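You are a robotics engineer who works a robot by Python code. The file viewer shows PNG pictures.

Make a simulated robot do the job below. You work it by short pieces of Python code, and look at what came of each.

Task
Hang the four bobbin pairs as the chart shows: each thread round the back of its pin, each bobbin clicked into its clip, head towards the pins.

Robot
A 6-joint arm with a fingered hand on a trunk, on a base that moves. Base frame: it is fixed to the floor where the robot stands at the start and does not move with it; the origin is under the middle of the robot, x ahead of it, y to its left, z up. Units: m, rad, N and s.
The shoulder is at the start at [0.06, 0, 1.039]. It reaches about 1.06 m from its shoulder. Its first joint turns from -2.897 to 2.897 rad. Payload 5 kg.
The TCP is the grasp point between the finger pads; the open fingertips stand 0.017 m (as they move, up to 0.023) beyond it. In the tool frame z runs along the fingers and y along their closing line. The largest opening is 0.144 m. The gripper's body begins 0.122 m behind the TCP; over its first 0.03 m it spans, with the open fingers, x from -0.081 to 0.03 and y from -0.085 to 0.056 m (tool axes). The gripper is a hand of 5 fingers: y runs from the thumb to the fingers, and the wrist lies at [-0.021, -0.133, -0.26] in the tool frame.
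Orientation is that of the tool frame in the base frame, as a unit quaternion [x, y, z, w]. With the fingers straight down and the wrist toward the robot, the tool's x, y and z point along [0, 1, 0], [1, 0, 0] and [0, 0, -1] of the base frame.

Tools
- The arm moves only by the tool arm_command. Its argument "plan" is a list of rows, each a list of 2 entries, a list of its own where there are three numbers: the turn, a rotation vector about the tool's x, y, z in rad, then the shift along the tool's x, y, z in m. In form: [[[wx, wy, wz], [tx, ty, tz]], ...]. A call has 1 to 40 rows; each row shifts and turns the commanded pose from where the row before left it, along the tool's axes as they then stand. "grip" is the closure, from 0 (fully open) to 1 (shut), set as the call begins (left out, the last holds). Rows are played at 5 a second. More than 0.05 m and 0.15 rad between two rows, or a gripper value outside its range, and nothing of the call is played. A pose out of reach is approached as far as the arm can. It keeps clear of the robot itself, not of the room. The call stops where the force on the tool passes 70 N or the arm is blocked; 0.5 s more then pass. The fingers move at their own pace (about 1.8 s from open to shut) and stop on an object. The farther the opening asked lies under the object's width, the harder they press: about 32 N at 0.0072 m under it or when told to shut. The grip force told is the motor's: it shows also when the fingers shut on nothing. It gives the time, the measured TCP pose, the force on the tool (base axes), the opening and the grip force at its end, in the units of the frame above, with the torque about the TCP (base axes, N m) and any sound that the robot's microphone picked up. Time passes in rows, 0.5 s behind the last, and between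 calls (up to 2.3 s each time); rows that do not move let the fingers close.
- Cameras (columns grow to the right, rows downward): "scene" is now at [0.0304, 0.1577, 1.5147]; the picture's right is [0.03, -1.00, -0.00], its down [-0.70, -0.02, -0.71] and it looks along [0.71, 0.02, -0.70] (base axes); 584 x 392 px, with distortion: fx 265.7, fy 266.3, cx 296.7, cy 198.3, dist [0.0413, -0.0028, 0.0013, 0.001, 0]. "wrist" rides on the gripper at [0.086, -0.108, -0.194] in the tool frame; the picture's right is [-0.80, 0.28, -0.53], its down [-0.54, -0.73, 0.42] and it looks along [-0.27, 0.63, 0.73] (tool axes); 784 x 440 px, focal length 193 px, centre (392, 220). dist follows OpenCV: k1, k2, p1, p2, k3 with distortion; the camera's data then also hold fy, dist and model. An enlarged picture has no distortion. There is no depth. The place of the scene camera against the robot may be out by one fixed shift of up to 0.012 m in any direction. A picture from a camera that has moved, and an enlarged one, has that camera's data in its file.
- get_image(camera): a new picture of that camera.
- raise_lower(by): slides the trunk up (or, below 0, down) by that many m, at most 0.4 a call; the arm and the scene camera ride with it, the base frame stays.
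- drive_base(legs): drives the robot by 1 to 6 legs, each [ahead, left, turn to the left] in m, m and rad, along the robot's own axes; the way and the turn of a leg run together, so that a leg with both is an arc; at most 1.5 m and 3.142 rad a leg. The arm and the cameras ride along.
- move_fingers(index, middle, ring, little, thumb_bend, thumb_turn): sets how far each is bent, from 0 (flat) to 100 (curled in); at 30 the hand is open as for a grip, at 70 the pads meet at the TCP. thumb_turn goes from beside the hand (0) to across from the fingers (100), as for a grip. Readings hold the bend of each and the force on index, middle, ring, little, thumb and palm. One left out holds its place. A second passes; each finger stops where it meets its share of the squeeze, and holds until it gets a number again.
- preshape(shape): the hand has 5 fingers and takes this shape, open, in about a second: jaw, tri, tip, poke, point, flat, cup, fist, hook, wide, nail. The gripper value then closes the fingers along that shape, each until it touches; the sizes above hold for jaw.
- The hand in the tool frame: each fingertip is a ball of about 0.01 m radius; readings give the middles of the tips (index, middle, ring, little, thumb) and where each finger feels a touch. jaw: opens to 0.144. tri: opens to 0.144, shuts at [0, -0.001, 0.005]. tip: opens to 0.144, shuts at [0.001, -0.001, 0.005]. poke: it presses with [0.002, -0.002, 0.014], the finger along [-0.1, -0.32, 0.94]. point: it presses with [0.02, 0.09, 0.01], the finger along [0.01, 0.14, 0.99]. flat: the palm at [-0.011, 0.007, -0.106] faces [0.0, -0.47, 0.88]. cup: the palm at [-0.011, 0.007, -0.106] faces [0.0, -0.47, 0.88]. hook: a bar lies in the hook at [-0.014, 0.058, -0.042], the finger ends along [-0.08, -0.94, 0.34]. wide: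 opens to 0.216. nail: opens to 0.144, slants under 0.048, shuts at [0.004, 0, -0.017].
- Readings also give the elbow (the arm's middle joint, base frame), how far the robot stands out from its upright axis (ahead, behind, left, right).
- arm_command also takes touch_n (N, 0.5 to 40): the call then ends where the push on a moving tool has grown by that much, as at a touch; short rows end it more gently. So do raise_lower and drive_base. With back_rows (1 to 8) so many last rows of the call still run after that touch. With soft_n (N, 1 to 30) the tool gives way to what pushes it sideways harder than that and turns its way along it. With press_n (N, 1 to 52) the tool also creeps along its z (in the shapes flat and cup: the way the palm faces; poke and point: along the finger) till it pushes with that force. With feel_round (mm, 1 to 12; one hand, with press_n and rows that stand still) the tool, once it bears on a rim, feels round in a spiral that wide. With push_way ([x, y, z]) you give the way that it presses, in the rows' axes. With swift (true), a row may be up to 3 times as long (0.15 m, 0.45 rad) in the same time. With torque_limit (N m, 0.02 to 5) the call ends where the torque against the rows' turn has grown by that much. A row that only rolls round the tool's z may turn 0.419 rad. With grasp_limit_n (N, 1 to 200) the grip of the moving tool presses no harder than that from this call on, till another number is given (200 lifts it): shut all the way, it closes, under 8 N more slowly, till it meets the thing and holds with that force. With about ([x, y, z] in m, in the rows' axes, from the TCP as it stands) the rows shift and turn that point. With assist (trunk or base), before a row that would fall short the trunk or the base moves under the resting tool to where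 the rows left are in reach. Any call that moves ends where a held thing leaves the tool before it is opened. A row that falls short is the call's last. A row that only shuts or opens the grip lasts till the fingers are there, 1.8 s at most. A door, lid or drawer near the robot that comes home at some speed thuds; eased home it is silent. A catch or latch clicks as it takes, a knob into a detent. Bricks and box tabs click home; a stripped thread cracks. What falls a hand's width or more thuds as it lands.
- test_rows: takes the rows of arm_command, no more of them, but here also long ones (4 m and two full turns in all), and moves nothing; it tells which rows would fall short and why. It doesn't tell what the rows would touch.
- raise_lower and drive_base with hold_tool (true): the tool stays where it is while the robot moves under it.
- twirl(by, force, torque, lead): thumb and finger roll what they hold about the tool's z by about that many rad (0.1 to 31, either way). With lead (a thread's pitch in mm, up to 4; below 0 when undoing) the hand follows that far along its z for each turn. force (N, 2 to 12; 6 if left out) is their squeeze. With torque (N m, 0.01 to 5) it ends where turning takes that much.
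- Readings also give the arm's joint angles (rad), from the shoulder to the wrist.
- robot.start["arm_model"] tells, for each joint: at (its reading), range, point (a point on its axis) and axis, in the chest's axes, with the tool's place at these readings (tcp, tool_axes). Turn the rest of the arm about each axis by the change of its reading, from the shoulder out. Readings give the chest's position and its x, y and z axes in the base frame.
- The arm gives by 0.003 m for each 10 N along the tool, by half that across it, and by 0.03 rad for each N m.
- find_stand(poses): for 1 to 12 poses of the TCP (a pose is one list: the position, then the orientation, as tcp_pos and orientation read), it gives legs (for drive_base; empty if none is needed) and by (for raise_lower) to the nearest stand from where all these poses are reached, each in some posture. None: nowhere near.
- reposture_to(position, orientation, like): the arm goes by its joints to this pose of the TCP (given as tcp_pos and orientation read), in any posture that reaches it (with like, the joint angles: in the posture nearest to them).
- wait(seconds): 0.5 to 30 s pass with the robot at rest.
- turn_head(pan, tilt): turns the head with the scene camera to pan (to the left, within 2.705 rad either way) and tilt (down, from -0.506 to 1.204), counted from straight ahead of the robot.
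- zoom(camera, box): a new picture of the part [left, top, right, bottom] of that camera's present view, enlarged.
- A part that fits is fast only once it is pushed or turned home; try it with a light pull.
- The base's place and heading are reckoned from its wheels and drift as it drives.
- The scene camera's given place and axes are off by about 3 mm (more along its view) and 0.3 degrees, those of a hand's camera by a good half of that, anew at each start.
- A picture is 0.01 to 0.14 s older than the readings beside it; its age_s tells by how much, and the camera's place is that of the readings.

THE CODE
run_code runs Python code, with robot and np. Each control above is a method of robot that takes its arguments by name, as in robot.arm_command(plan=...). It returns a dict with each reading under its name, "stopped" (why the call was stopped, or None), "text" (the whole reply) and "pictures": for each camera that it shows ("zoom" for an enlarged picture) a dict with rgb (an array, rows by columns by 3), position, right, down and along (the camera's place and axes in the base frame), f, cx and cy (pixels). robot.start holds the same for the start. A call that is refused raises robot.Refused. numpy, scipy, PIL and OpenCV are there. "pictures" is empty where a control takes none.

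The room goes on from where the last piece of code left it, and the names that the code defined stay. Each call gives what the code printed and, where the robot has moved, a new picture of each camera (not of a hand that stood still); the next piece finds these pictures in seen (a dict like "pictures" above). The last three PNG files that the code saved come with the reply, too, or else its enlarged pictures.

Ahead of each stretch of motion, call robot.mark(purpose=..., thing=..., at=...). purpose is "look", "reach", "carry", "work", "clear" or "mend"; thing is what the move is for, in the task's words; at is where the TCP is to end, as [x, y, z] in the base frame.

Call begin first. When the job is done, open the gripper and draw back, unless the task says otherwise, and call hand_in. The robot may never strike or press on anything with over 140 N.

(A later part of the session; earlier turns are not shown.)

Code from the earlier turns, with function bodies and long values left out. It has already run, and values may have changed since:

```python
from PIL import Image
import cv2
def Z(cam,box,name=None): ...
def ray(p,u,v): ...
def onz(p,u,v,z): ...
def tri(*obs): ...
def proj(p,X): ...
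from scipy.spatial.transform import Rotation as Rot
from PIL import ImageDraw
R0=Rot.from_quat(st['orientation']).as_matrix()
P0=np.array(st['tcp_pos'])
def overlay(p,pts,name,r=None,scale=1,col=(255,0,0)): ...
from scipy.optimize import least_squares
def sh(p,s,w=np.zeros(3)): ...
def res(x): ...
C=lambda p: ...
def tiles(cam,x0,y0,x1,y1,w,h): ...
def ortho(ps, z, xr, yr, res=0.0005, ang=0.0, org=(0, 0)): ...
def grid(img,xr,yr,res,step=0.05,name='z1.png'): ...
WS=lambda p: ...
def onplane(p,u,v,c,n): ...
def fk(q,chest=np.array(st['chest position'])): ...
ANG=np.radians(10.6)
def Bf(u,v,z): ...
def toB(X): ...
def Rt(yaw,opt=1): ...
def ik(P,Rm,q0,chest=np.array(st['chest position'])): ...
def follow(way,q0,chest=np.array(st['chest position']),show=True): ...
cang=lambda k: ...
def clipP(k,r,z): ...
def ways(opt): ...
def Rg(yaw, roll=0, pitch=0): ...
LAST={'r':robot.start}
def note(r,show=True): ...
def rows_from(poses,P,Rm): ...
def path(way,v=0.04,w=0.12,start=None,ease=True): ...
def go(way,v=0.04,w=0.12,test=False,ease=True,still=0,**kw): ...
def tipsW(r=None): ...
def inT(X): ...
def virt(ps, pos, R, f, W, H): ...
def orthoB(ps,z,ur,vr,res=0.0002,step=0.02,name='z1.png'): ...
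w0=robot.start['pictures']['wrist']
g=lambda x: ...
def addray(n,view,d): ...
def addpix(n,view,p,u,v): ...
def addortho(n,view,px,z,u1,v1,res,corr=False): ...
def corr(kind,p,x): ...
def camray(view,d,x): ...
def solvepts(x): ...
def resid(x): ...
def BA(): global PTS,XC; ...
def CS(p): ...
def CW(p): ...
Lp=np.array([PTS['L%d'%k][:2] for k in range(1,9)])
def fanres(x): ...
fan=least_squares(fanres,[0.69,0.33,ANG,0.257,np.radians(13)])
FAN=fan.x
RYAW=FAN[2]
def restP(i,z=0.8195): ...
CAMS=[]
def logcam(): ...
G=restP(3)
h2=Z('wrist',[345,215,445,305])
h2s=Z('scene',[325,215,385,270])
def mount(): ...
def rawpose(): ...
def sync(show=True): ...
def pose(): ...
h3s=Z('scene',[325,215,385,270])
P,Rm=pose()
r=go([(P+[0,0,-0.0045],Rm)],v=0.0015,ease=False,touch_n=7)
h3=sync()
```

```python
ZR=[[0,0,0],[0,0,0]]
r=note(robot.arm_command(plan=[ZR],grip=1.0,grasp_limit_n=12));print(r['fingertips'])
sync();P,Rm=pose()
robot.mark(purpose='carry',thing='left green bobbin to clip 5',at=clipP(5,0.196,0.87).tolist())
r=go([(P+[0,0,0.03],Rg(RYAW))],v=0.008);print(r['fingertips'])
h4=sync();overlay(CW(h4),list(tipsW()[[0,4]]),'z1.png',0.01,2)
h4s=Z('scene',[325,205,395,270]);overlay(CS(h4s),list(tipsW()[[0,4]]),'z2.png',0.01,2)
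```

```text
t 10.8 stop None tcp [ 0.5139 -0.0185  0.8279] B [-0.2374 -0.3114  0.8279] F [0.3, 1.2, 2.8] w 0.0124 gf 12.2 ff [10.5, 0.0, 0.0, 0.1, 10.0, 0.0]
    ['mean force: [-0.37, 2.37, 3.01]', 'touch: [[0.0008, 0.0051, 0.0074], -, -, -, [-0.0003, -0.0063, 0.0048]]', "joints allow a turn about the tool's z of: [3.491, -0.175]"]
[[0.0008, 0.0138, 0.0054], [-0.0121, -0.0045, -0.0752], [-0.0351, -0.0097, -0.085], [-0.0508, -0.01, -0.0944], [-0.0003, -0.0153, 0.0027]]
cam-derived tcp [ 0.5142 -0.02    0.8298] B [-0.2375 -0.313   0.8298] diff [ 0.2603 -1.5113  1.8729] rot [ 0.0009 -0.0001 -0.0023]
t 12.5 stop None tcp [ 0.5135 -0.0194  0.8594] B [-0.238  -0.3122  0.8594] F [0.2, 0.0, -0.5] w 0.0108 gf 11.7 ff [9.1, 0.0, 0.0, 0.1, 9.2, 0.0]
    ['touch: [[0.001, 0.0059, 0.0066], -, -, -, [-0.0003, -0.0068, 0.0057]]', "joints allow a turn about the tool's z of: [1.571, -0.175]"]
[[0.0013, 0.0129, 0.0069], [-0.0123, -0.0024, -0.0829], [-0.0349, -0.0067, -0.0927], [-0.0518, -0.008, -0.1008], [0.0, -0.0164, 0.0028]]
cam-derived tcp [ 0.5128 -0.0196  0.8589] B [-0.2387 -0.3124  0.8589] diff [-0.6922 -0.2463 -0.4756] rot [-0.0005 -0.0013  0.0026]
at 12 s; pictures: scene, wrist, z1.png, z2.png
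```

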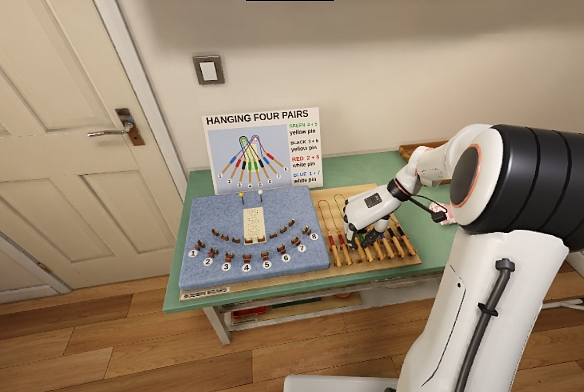

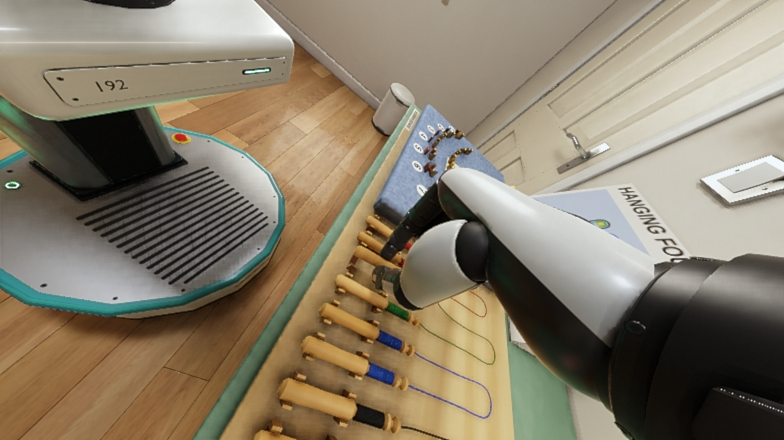

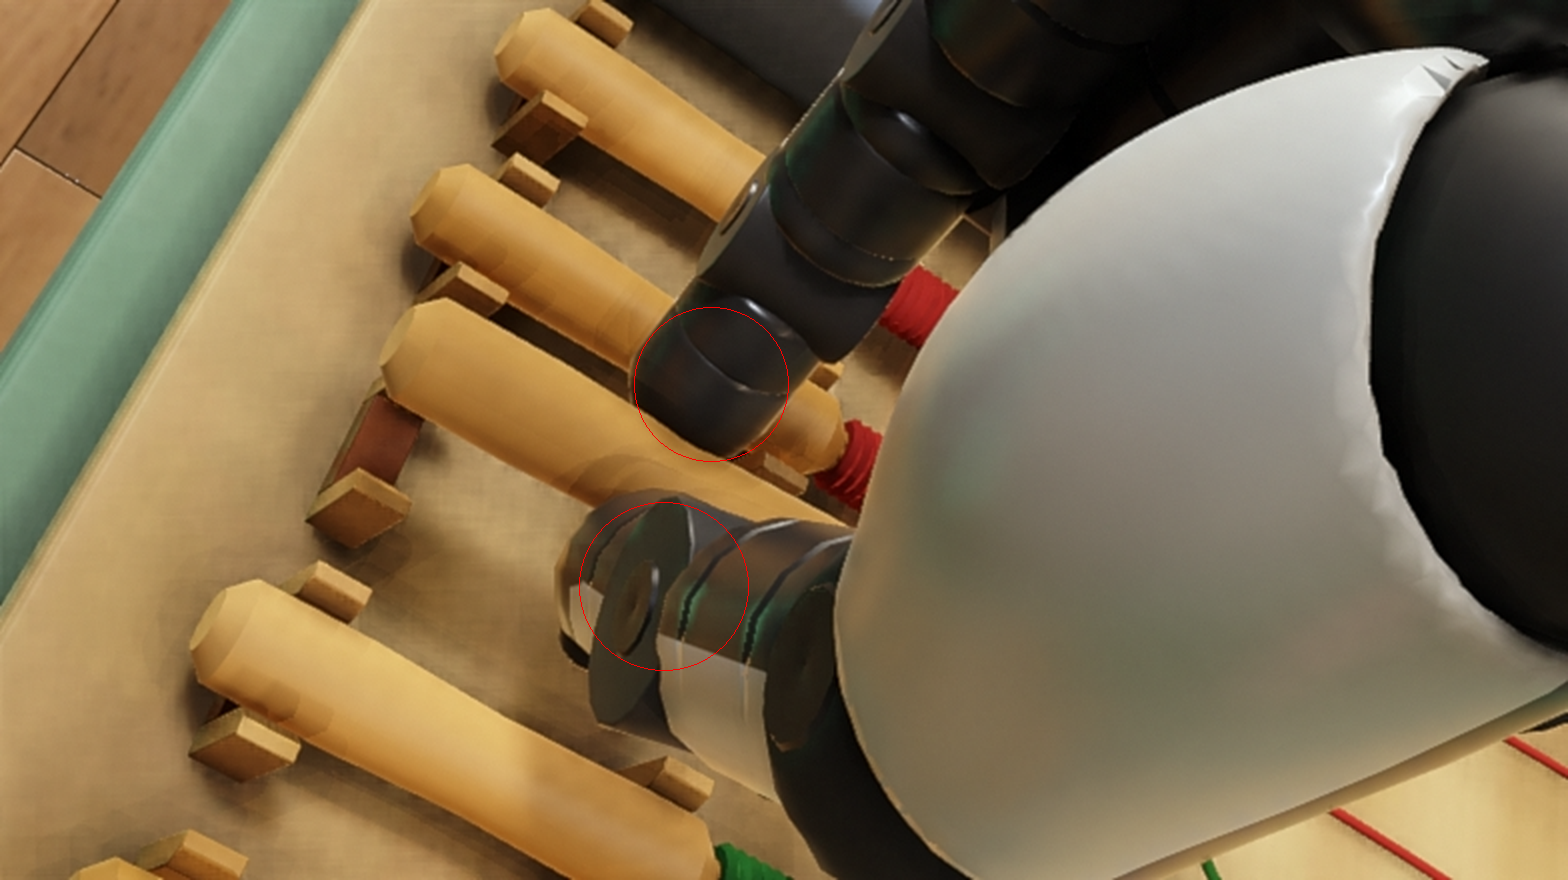

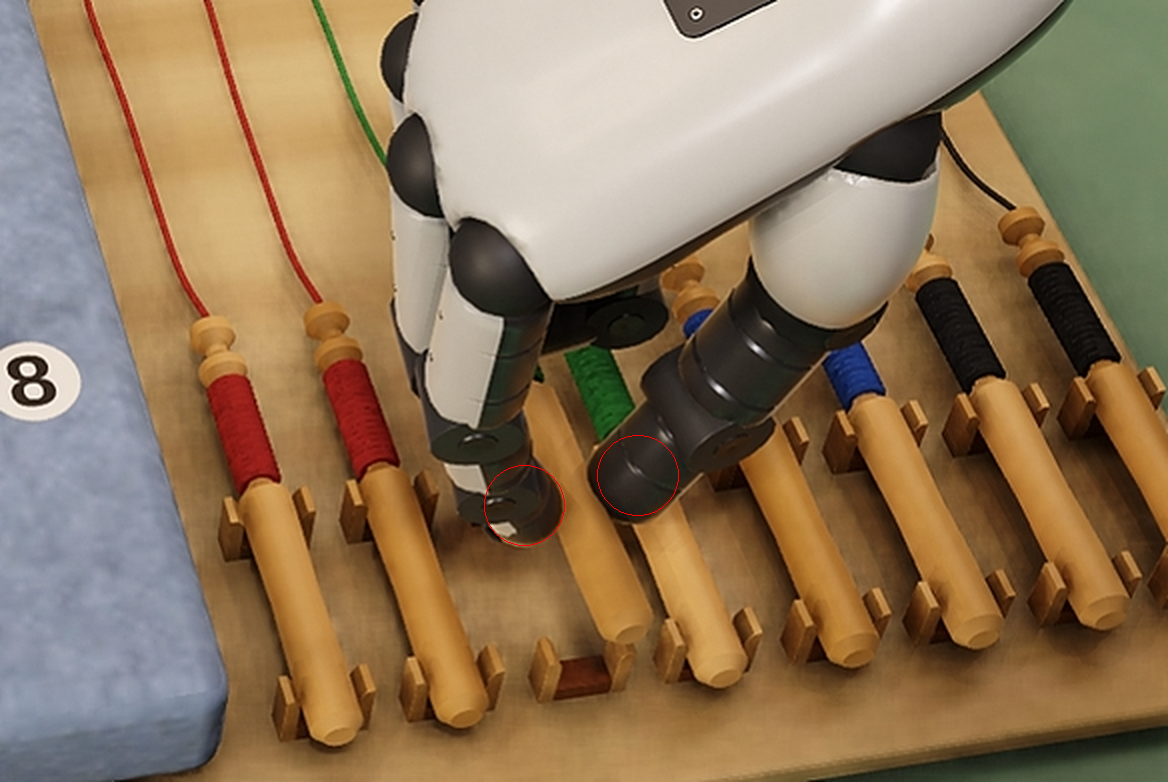

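```python
def cyaw(k): return FAN[2]+(k-4.5)*FAN[4]
def cpos(k,r,z,side=0):
    y=cyaw(k);return np.array([FAN[0]-r*np.cos(y)-side*np.sin(y),FAN[1]-r*np.sin(y)+side*np.cos(y),z])
way=[(Bf(-0.235,-0.295,0.96),Rg(RYAW)),(Bf(-0.215,-0.19,1.02),Rg(RYAW+0.04)),(Bf(-0.197,-0.06,0.97),Rg(cyaw(5)-0.01)),(cpos(5,0.195,0.903),Rg(cyaw(5)))]
ps=go(way,v=0.033,test=True)
hb=Bf(-0.145,-0.345,0.82);print(max(np.linalg.norm(P+Rm@[-0.092,0,0.01]-hb) for P,Rm in ps))
r=go(way,v=0.033)
h5=sync();overlay(CW(h5),list(tipsW()[[0,4]]),'z1.png',0.01,2)
h5s=Z('scene',[225,205,305,275]);overlay(CS(h5s),list(tipsW()[[0,4]]),'z2.png',0.01,2)
Z('scene',[215,170,425,290],'z3.png');
```

```text
16 every row is in reach
fingertips at the last pose, as now bent (base frame): [[0.502, 0.284, 0.898], [0.519, 0.272, 0.987], [0.542, 0.275, 0.997], [0.559, 0.279, 1.004], [0.512, 0.256, 0.901]]
0.34132836319577037
t 16.7 stop None tcp [0.506  0.2721 0.903 ] B [-0.1918 -0.0243  0.903 ] F [0.2, 0.3, 0.6] w 0.0113 gf 12.3 ff [9.2, 0.0, 0.1, 0.0, 9.2, 0.1]
    ['touch: [[0.0011, 0.0067, 0.0073], -, -, -, [0.0012, -0.007, 0.0055]]', "joints allow a turn about the tool's z of: [1.047, -0.698]"]
cam-derived tcp [0.5074 0.2714 0.9029] B [-0.1905 -0.0253  0.9029] diff [ 1.4104 -0.6967 -0.0561] rot [ 0.0013 -0.0015 -0.0023]
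at 17 s; pictures: scene, wrist, z1.png, z2.png, z3.png
```

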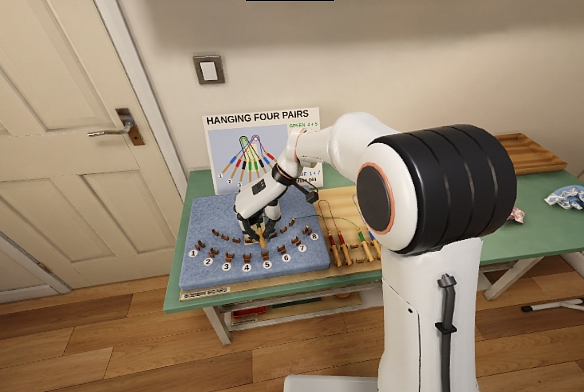

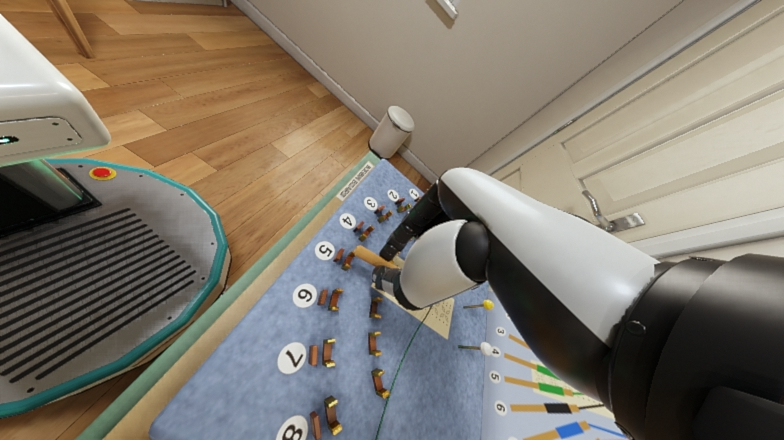

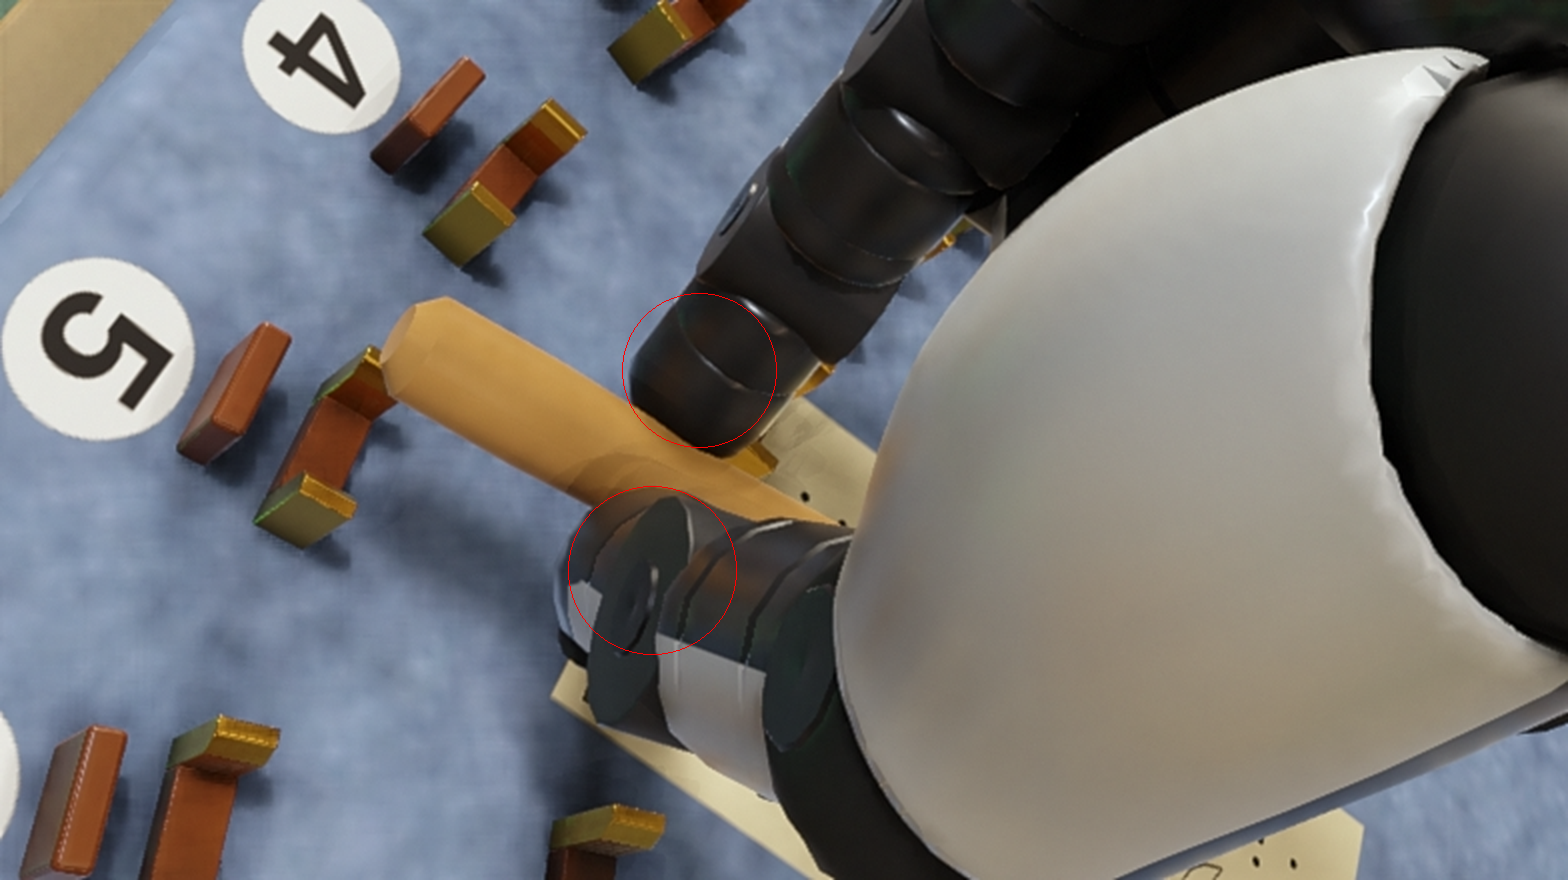

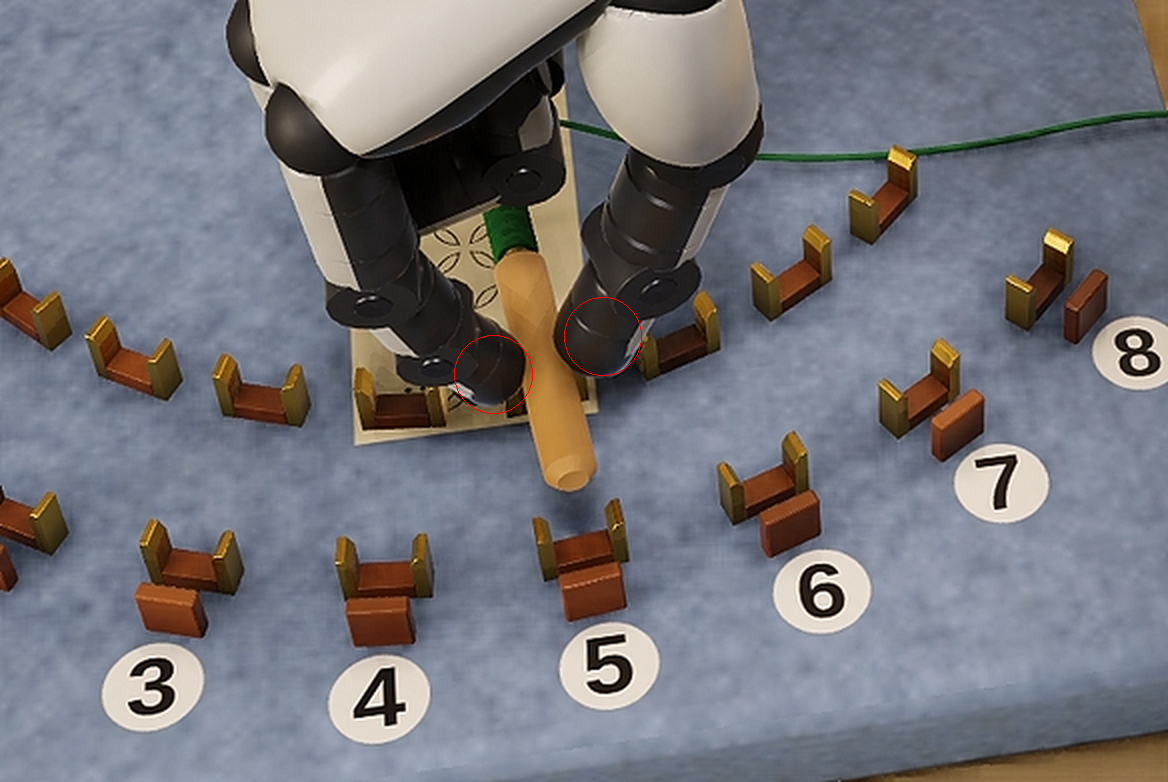

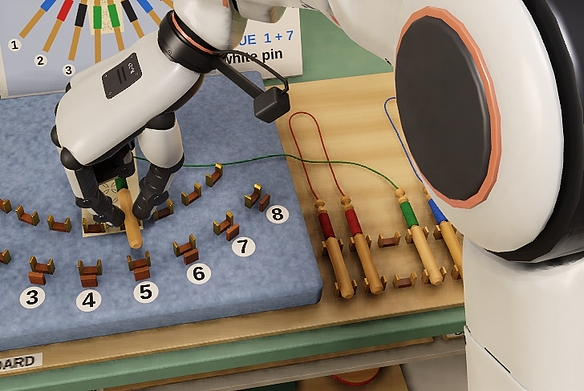

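```python
def toC(k,X):
    y=cyaw(k);d=np.array(X[:2])-FAN[:2];return np.array([-(d@[np.cos(y),np.sin(y)]),d@[-np.sin(y),np.cos(y)],X[2]])
h=lambda t:(np.array(t)+0.5)/2-0.5
for n,k,a,b in[('stop4',4,(378,599),(445,98)),('L4',4,(342,541),(567,118)),('R4',4,(421,538),(495,203)),('stop5',5,(590,567),(256,378)),('R5',5,(614,503),(330,496)),('stop6',6,(788,501),(90,800)),('L6',6,(725,468),(250,728)),('lab5',5,(609,665),(98,348)),('lab4',4,(379,699),(321,58))]:
    X,e=tri((CS(h5s),*h(a)),(CW(h5),*h(b)));print(n,toC(k,X),e)
X,e=tri((CS(h5s),*h((573,479))),(CW(h5),*h((398,340))));print('tail',toC(5,X),inT(X),e)
# outline model of a bobbin: distance from the tail, radius
PROF=np.array([[0,0.004],[0.003,0.007],[0.012,0.007],[0.038,0.0064],[0.064,0.007],[0.072,0.007],[0.075,0.004],[0.0755,0.0062],[0.109,0.0062],[0.112,0.0065],[0.119,0.003],[0.124,0.006],[0.131,0.004]])
def outline(p,T,a,ss):
    out=[]
    for s_ in ss:
        X=T+a*s_;n=np.cross(a,X-p['position']);n/=np.linalg.norm(n);rr=np.interp(s_,*PROF.T)
        out.append([proj(p,X+n*rr),proj(p,X-n*rr)])
    return np.array(out)
def drawbob(p,T,a,name,scale=2,extra=[]):
    im=Image.fromarray(p['rgb']);im=im.resize((im.width*scale,im.height*scale),Image.LANCZOS);d=ImageDraw.Draw(im)
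    o=(outline(p,T,a,PROF[:,0])+0.5)*scale-0.5
    for j in(0,1): d.line([tuple(x) for x in o[:,j]],fill=(255,0,0))
    u,v=(proj(p,T)+0.5)*scale-0.5;d.ellipse([u-2,v-2,u+2,v+2],outline=(255,0,0))
    for X in extra:
        u,v=(proj(p,X)+0.5)*scale-0.5;d.ellipse([u-3,v-3,u+3,v+3],outline=(0,255,0))
    if name: im.save(name)
    return im
def woodness(p):
    f=cv2.GaussianBlur(p['rgb'].astype(np.float32),(0,0),0.8);return f[...,0]-f[...,2]
from scipy.ndimage import map_coordinates
def fitbob(views,T,a,it=4,show=True):
    # views: (picture, stations for side 0, stations for side 1); edge search on red-minus-blue
    W=[woodness(v[0]) for v in views];e1=np.cross(a,[0,0,1]);e1/=np.linalg.norm(e1);e2=np.cross(e1,a);x=np.zeros(4)
    def cur(x):
        aa=a+x[2]*e1+x[3]*e2;return T+x[0]*e1+x[1]*e2,aa/np.linalg.norm(aa)
    for i in range(it):
        obs=[]
        for (p,*S),w in zip(views,W):
            for j in(0,1):
                if len(S[j])==0: continue
                o=outline(p,*cur(x),S[j])
                for s_,q in zip(S[j],o):
                    n=q[j]-q[1-j];wd=np.linalg.norm(n);n/=wd;t=np.linspace(-1,1,61)*wd*(0.25 if i<2 else 0.12)
                    pr=map_coordinates(w,[q[j][1]+t*n[1],q[j][0]+t*n[0]],order=1);gq=-np.gradient(pr,t);m=gq.argmax()
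                    if gq[m]>3: obs.append((p,s_,j,q[j]+t[m]*n,n,0.014/wd))
        f=lambda x:np.array([(outline(p,*cur(x),[s_])[0,j]-q)@n*sc for p,s_,j,q,n,sc in obs])/0.0002
        o=least_squares(f,x,loss='soft_l1',x_scale=[.001,.001,.02,.02]);x=o.x
    if show: print('fit n',len(obs),'median res mm',np.median(abs(o.fun))*0.2)
    return cur(x)
P,Rm=pose()
SV=lambda a,b:list(np.arange(a,b,0.002))
Tb,ab=fitbob([(CS(h5s),SV(0.005,0.024)+SV(0.056,0.07),SV(0.005,0.024)+SV(0.056,0.07)),(CW(h5),SV(0.005,0.028)+SV(0.05,0.06),SV(0.005,0.028)+SV(0.05,0.06))],X,-Rm[:,0])
print('tail in tool',inT(Tb),'axis in tool',Rm.T@ab,'tail',toC(5,Tb),'front fork pt',toC(5,Tb+ab*0.066))
drawbob(CS(h5s),Tb,ab,'z1.png');drawbob(CW(h5),Tb,ab,'z2.png');
```

```text
stop4 [ 0.2401 -0.0016  0.8635] [0.0018, 0.0018]
L4 [0.2245 0.0086 0.8668] [0.0017, 0.0017]
R4 [ 0.2246 -0.0117  0.8669] [0.0017, 0.0017]
stop5 [ 0.2403 -0.0014  0.8647] [0.0016, 0.0016]
R5 [ 0.2249 -0.0112  0.8672] [0.002, 0.002]
stop6 [ 0.2413 -0.001   0.8654] [0.0017, 0.0017]
L6 [0.2256 0.0096 0.8677] [0.0017, 0.0017]
lab5 [ 0.2585 -0.0011  0.8473] [0.0013, 0.0013]
lab4 [ 0.2582 -0.0008  0.8468] [0.0012, 0.0012]
tail [ 0.2317 -0.0007  0.892 ] [ 0.0382 -0.0009  0.011 ] [0.0014, 0.0014]
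fit n 65 median res mm 0.16337804875271728
tail in tool [ 0.0382 -0.0002  0.0131] axis in tool [-0.9997  0.0211  0.013 ] tail [0.2317 0.     0.8899] front fork pt [0.1658 0.0009 0.889 ]
at 17 s; pictures: z1.png, z2.png
```

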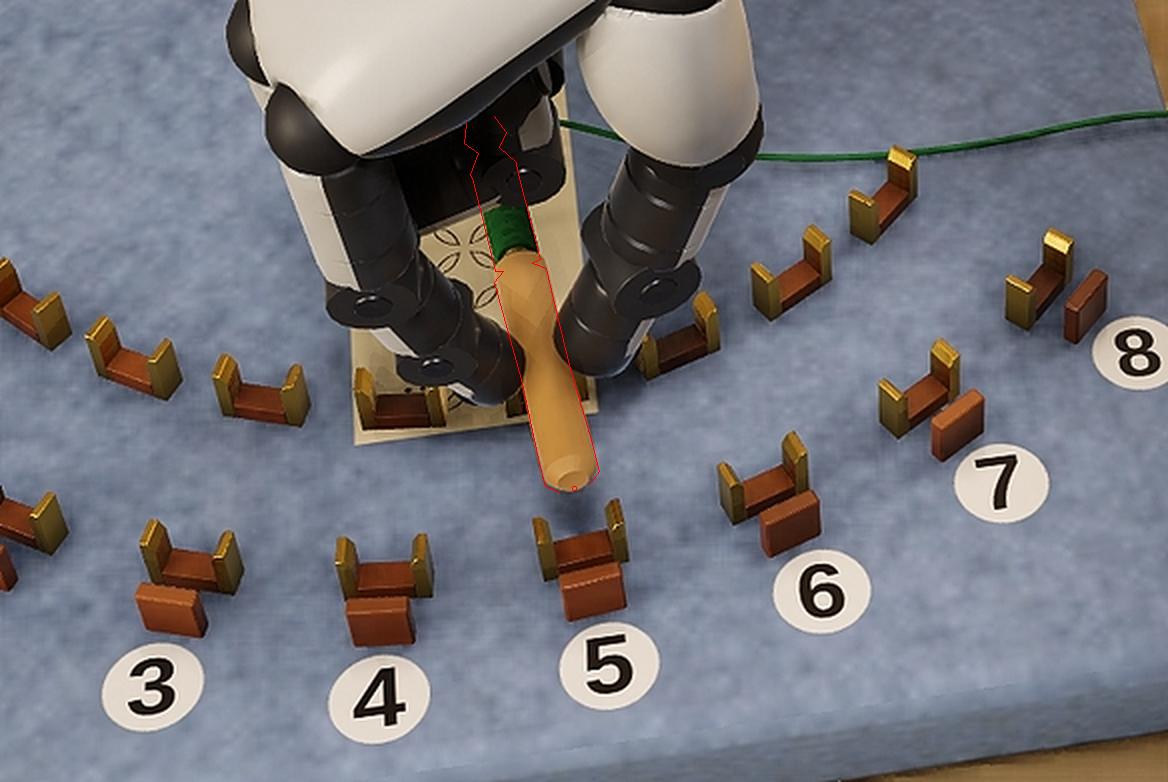

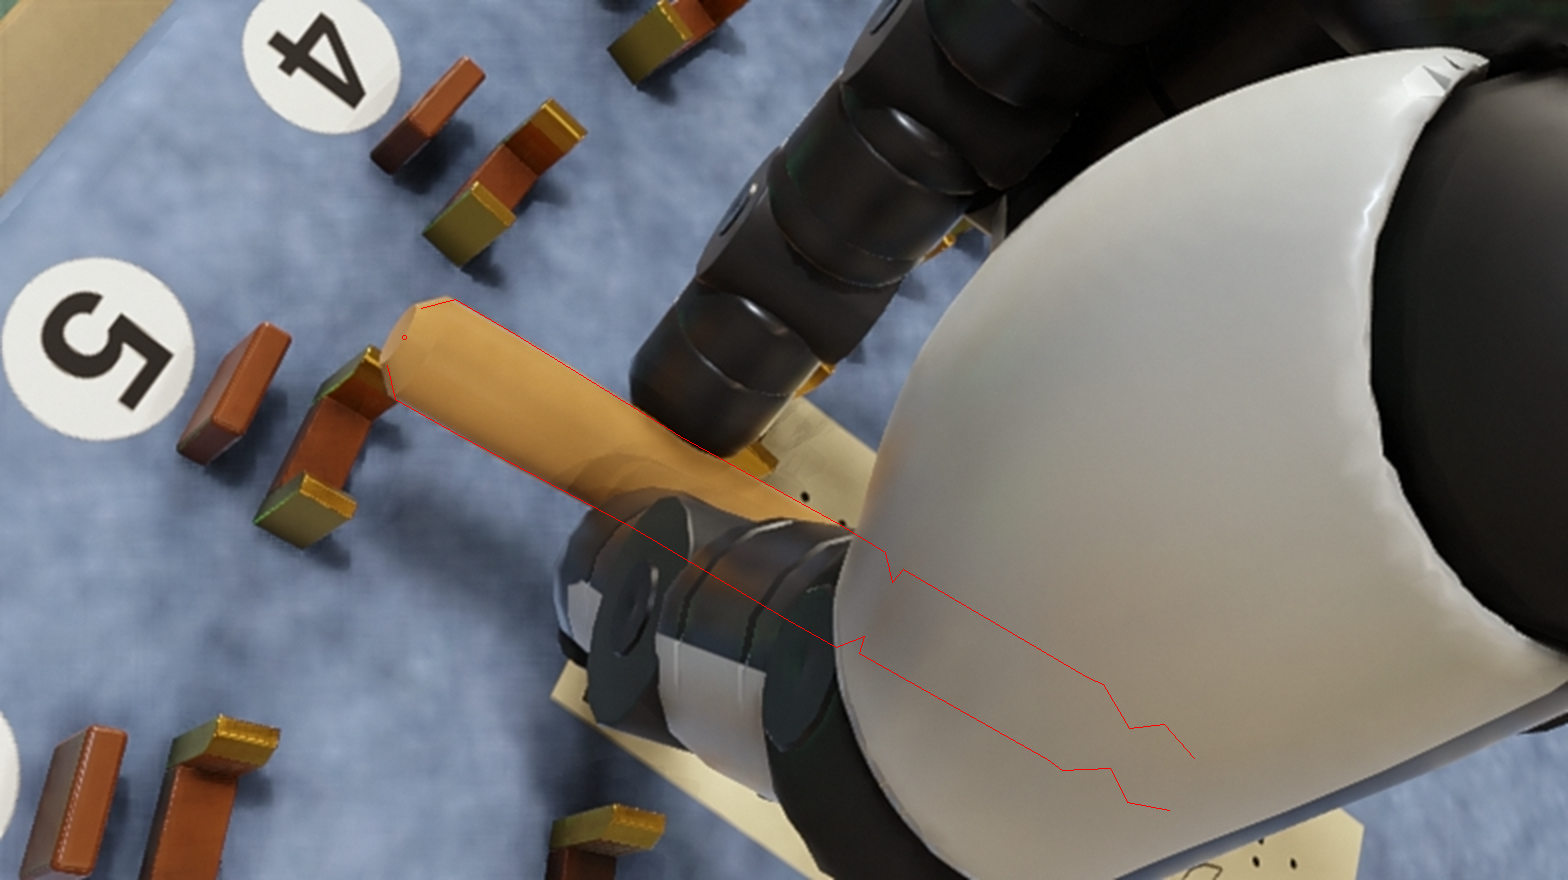

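```python
P,Rm=pose();y5=cyaw(5);a5=np.array([np.cos(y5),np.sin(y5),0]);l5=np.array([-np.sin(y5),np.cos(y5),0])
Pt=P-a5*0.0033-l5*0.0008;Rt5=Rot.from_rotvec([0,0,-0.008]).as_matrix()@Rm
robot.mark(purpose='work',thing='green bobbin into clip 5',at=[Pt[0],Pt[1],0.87])
r=go([(np.r_[Pt[:2],0.888],Rt5),(np.r_[Pt[:2],0.866],Rt5)],v=0.004,ease=False,touch_n=12)
print(r['fingertips'])
h6=sync();Image.fromarray(h6['rgb']).save('z1.png')
h6s=Z('scene',[235,215,300,272],'z2.png')
```

```text
t 19.0 stop None tcp [0.5051 0.2696 0.8692] B [-0.1931 -0.0266  0.8692] F [-0.6, -1.7, 8.3] w 0.0113 gf 12.0 ff [11.2, 0.0, 0.1, 0.0, 11.9, 0.0]
    ['touch: [[0.0011, 0.0062, 0.0071], -, -, -, [0.0008, -0.0067, 0.0048]]', "joints allow a turn about the tool's z of: [1.047, -0.698]", 'heard: snap']
[[0.0013, 0.0129, 0.0069], [-0.0123, -0.0024, -0.0829], [-0.0358, -0.0061, -0.0935], [-0.0518, -0.008, -0.1008], [0.0012, -0.016, 0.0028]]
cam-derived tcp [0.5047 0.2701 0.8697] B [-0.1934 -0.0261  0.8697] diff [-0.421   0.4658  0.4569] rot [ 0.0015 -0.0018 -0.0028]
at 19 s; pictures: scene, wrist, z1.png, z2.png
```

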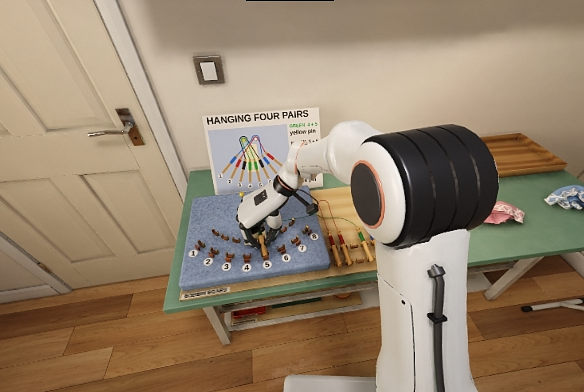

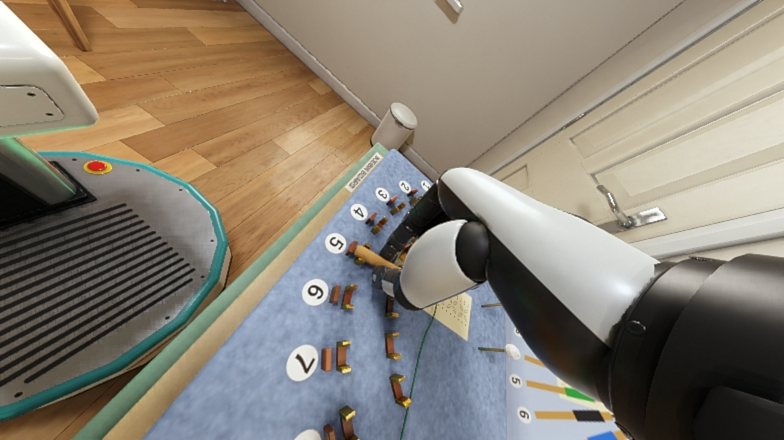

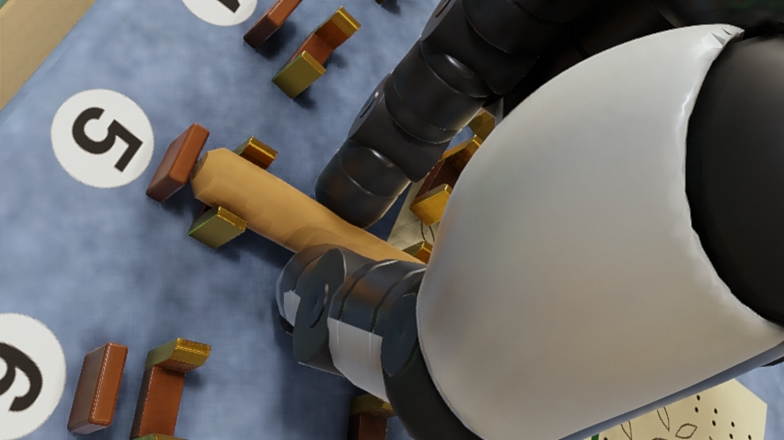

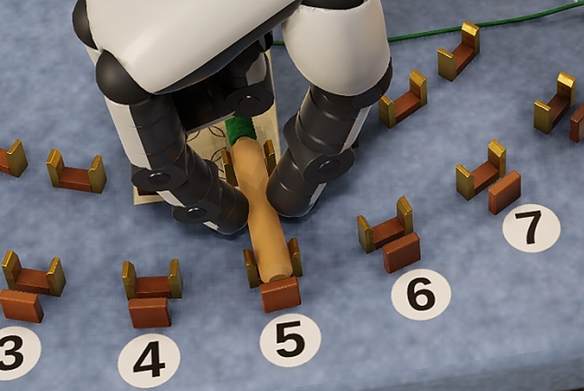

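```python
def up(d):
    return [[0,0,0],(pose()[1].T@np.array([0,0,d])).tolist()]
r=note(robot.arm_command(plan=[up(0.003),up(0.002),ZR,ZR,ZR]))
h7=sync();Image.fromarray(h7['rgb']).save('z1.png')
```

```text
t 20.2 stop None tcp [0.5042 0.2696 0.8716] B [-0.194  -0.0265  0.8716] F [-0.2, 0.1, 0.1] w 0.0113 gf 12.0 ff [9.1, 0.0, 0.1, 0.0, 8.9, 0.0]
    ['mean force: [-1.3, -0.13, -0.4]', 'touch: [[0.0009, 0.0058, 0.0075], -, -, -, [0.0002, -0.0074, 0.0062]]', "joints allow a turn about the tool's z of: [1.047, -0.698]", 'heard: pop']
cam-derived tcp [0.5048 0.2687 0.8702] B [-0.1936 -0.0274  0.8702] diff [ 0.5505 -0.8549 -1.4232] rot [-0.     -0.0008 -0.0012]
at 20 s; pictures: scene, wrist, z1.png
```

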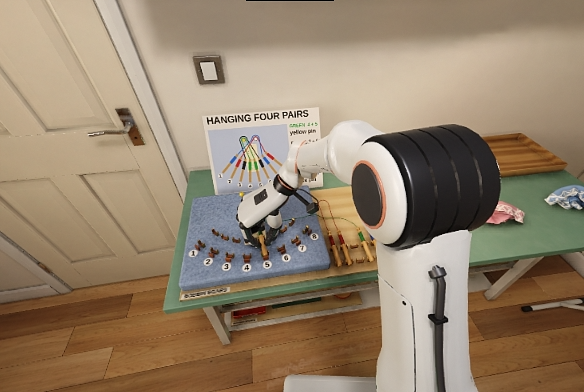

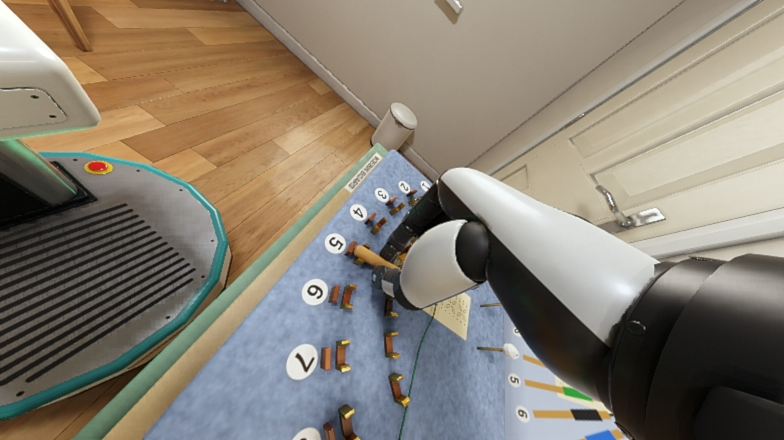

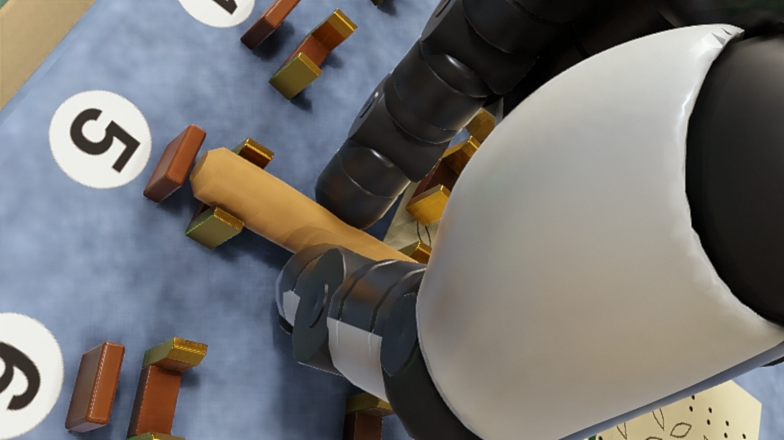

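```python
robot.mark(purpose='mend',thing='green bobbin into clip 5 again',at=[Pt[0],Pt[1],0.87])
rows=[up(0.007),up(0.007)]+[up(-0.004)]*3+[up(-0.003)]*2+[up(-0.002),ZR,ZR,ZR]
r=note(robot.arm_command(plan=rows))
h7=sync();Image.fromarray(h7['rgb']).save('z1.png')
```

```text
t 22.5 stop None tcp [0.5034 0.2702 0.8709] B [-0.1947 -0.0257  0.8709] F [-0.8, -0.7, 7.5] w 0.0113 gf 11.7 ff [11.0, 0.0, 0.1, 0.0, 11.4, 0.0]
    ['mean force: [-1.21, -0.16, 6.84]', 'touch: [[0.001, 0.0059, 0.0069], -, -, -, [0.0009, -0.0071, 0.0051]]', "joints allow a turn about the tool's z of: [1.047, -0.698]", 'heard: snap']
cam-derived tcp [0.5038 0.2703 0.8701] B [-0.1942 -0.0258  0.8701] diff [ 0.4409  0.0633 -0.8305] rot [ 0.0006 -0.0005 -0.0003]
at 23 s; pictures: scene, wrist, z1.png
```

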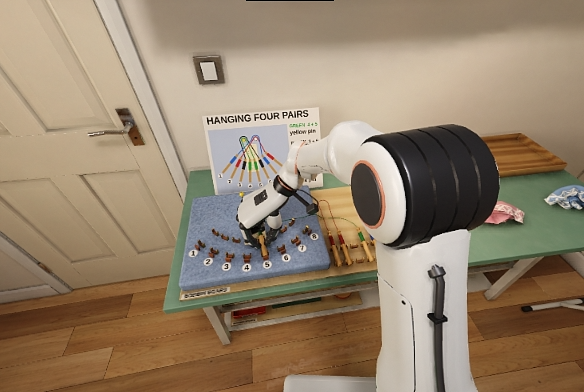

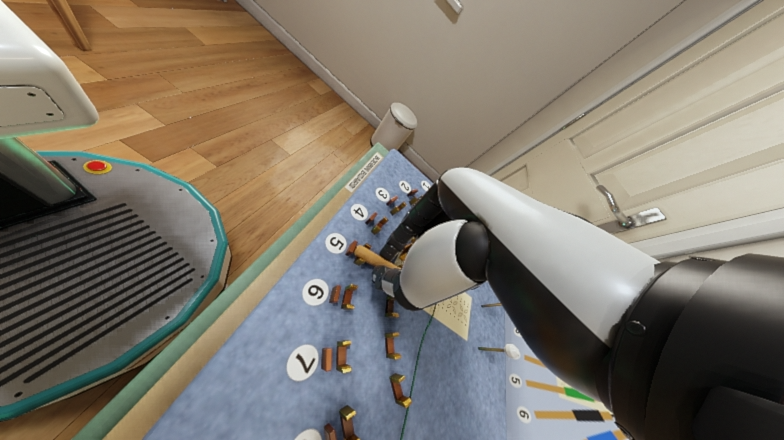

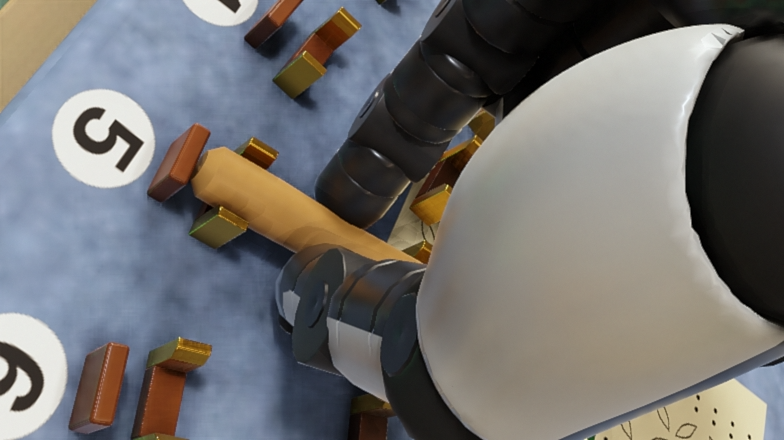

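```python
robot.mark(purpose='work',thing='light pull on the green bobbin in clip 5',at=[Pt[0],Pt[1],0.871])
def meanF(r):
    for l in r['text'].split('\n'):
        if l.startswith('mean force'): return np.array(eval(l.split(':')[1]))
def heard(r): return [l for l in r['text'].split('\n') if l.startswith('heard')]
r=note(robot.arm_command(plan=[up(0.001),up(0.001),up(0.0007),ZR,ZR,ZR]))
print(r['chest position'])
```

```text
t 23.8 stop None tcp [0.5034 0.2701 0.8713] B [-0.1947 -0.0258  0.8713] F [-0.7, -0.3, 3.4] w 0.0113 gf 11.8 ff [10.2, 0.0, 0.0, 0.1, 10.0, 0.0]
    ['mean force: [-0.47, 0.49, 3.14]', 'touch: [[0.0005, 0.0053, 0.0073], -, -, -, [0.0004, -0.007, 0.0063]]', "joints allow a turn about the tool's z of: [1.047, -0.698]"]
[0.0004, 0.0016, 1.0387]
at 24 s; pictures: scene, wrist
```

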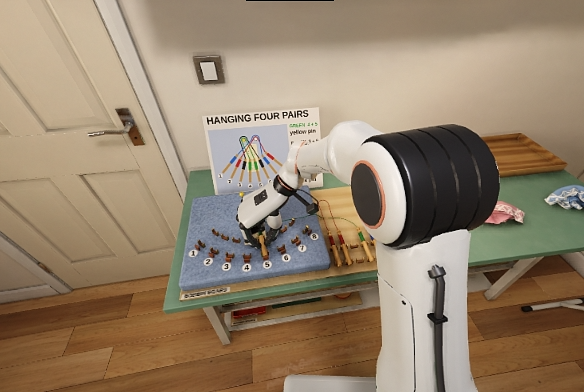

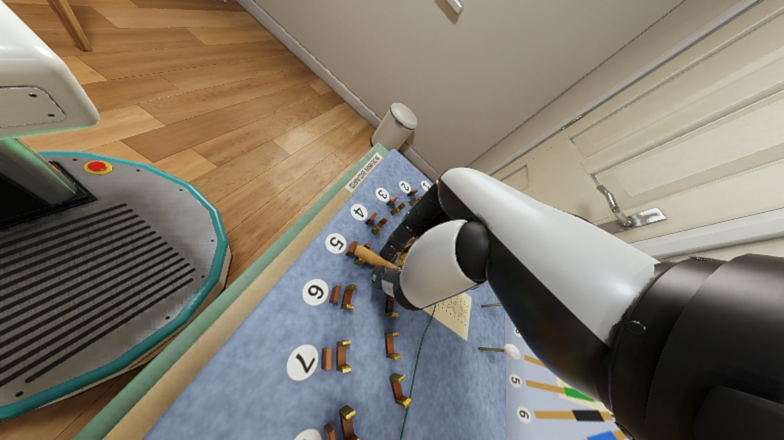

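```python
r=note(robot.arm_command(plan=[up(0.001),up(0.0007),up(0.0005),ZR,ZR,ZR]))
f=meanF(r)
if not heard(r) and f[2]>-0.6:
    r=note(robot.arm_command(plan=[up(min(0.001,(f[2]+0.8)/1400)/2)]*2+[ZR]*4))
h8=sync();Image.fromarray(h8['rgb']).save('z1.png')
```

```text
t 25.1 stop None tcp [0.504  0.271  0.8704] B [-0.1939 -0.0251  0.8704] F [-0.8, 0.0, 0.6] w 0.0113 gf 12.3 ff [9.9, 0.1, 0.1, 0.0, 8.8, 0.0]
    ['mean force: [-1.32, 0.7, 0.35]', 'touch: [[0.0012, 0.0063, 0.0063], -, -, -, [0.001, -0.0069, 0.0062]]', "joints allow a turn about the tool's z of: [1.047, -0.698]"]
t 26.4 stop None tcp [0.5039 0.2696 0.8715] B [-0.1943 -0.0264  0.8715] F [-1.1, 1.3, -0.5] w 0.0109 gf 12.2 ff [9.3, 0.0, 0.0, 0.0, 8.7, 0.1]
    ['mean force: [-1.33, 0.75, 0.26]', 'touch: [[0.0017, 0.0063, 0.0075], -, -, -, [0.0017, -0.0067, 0.006]]', "joints allow a turn about the tool's z of: [1.047, -0.698]"]
cam-derived tcp [0.5033 0.2709 0.8718] B [-0.1946 -0.0251  0.8718] diff [-0.5915  1.2634  0.3104] rot [0.0019 0.001  0.0053]
at 26 s; pictures: scene, wrist, z1.png
```

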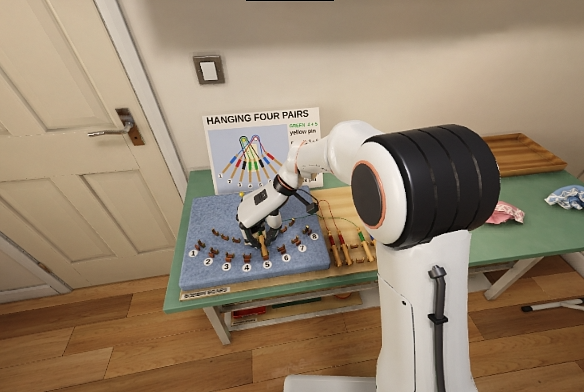

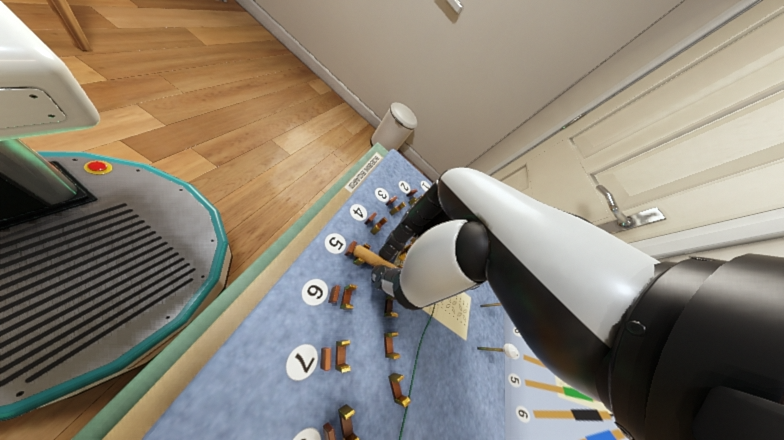

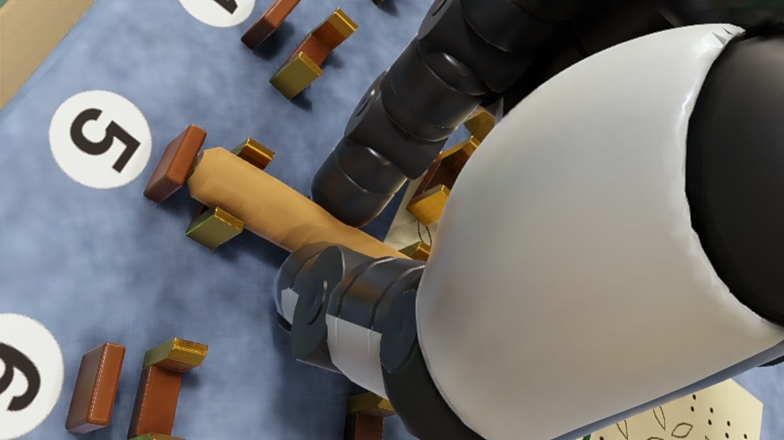

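```python
def pose():
    P,Rm=rawpose()
    if 'pose' in LAST and LAST['pose'][2]==LAST['r']['time_s']:
        P2,R2=LAST['pose'][:2];return (P+P2)/2,Rot.from_matrix(np.array([Rm,R2])).mean().as_matrix()
    return P,Rm
def go(way,v=0.04,w=0.12,test=False,ease=True,still=0,pre=0,**kw):
    ps=path(way,v,w,ease=ease);rows=[ZR]*pre+rows_from(ps,*pose())+[ZR]*still
    t=robot.test_rows(plan=rows)['text']
    if test: print(len(rows),t);return ps
    assert t.startswith('every row is in reach'),t
    return note(robot.arm_command(plan=rows,**kw))
def grasp_pose(i,roll,yoff,depth=0.008):
    Rm=Rg(RYAW,roll);return restP(i)-Rm@np.array([0,yoff,depth]),Rm
GP,GR=grasp_pose(4,-0.2,-0.002)
P,Rm=pose()
robot.mark(purpose='clear',thing='green bobbin in clip 5',at=(P+[0,0,0.04]).tolist())
note(robot.arm_command(plan=[ZR],grip=0.865))
robot.mark(purpose='reach',thing='second green bobbin',at=GP.tolist())
way=[(P+[0,0,0.035],Rm),(Bf(-0.21,-0.10,0.935),Rg(cyaw(5)-0.03,-0.05)),(Bf(-0.235,-0.29,0.915),Rg(RYAW,-0.18)),(GP+[0,0,0.024],GR)]
r=go(way,v=0.04);print(r['fingertips'])
def look(tips=True,box=None):
    p=sync();pts=list(tipsW()[[0,4]]);P,_=pose()
    u,v=proj(CS(robot.get_image(camera='scene')['pictures']['scene']),P)
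    q=Z('scene',box or [int(u-40),int(v-32),int(u+40),int(v+26)]);return p,q
pw,ps_=look();Image.fromarray(pw['rgb']).save('z1.png');Image.fromarray(ps_['rgb']).save('z2.png')
Z('scene',[215,170,425,290],'z3.png');
print('error to hover',(GP+[0,0,0.024]-pose()[0])*1000)
```

```text
t 27.9 stop None tcp [0.5039 0.2694 0.8714] B [-0.1943 -0.0266  0.8714] F [0.5, 0.4, -0.3] w 0.0183 gf 0.2 ff [0.0, 0.0, 0.0, 0.0, 0.1, 0.0]
    ['mean force: [-0.47, 0.4, 0.33]', "joints allow a turn about the tool's z of: [1.047, -0.698]"]
t 30.8 stop None tcp [ 0.5162 -0.0477  0.851 ] B [-0.2406 -0.3406  0.851 ] F [0.4, 0.1, -0.6] w 0.0183 gf 0.1 ff [0.0, 0.0, 0.0, 0.0, 0.1, 0.0]
    ["joints allow a turn about the tool's z of: [1.396, -0.524]"]
[[0.0006, 0.0192, 0.0064], [-0.0119, -0.0056, -0.0671], [-0.0362, -0.0103, -0.0792], [-0.0517, -0.0122, -0.088], [0.0, -0.0208, 0.0048]]
cam-derived tcp [ 0.5162 -0.046   0.8506] B [-0.2402 -0.3389  0.8506] diff [ 0.0333  1.6662 -0.3926] rot [ 0.     -0.0004  0.003 ]
error to hover [ 3.2106 -1.0316  0.1395]
at 31 s; pictures: scene, wrist, z1.png, z2.png, z3.png
```

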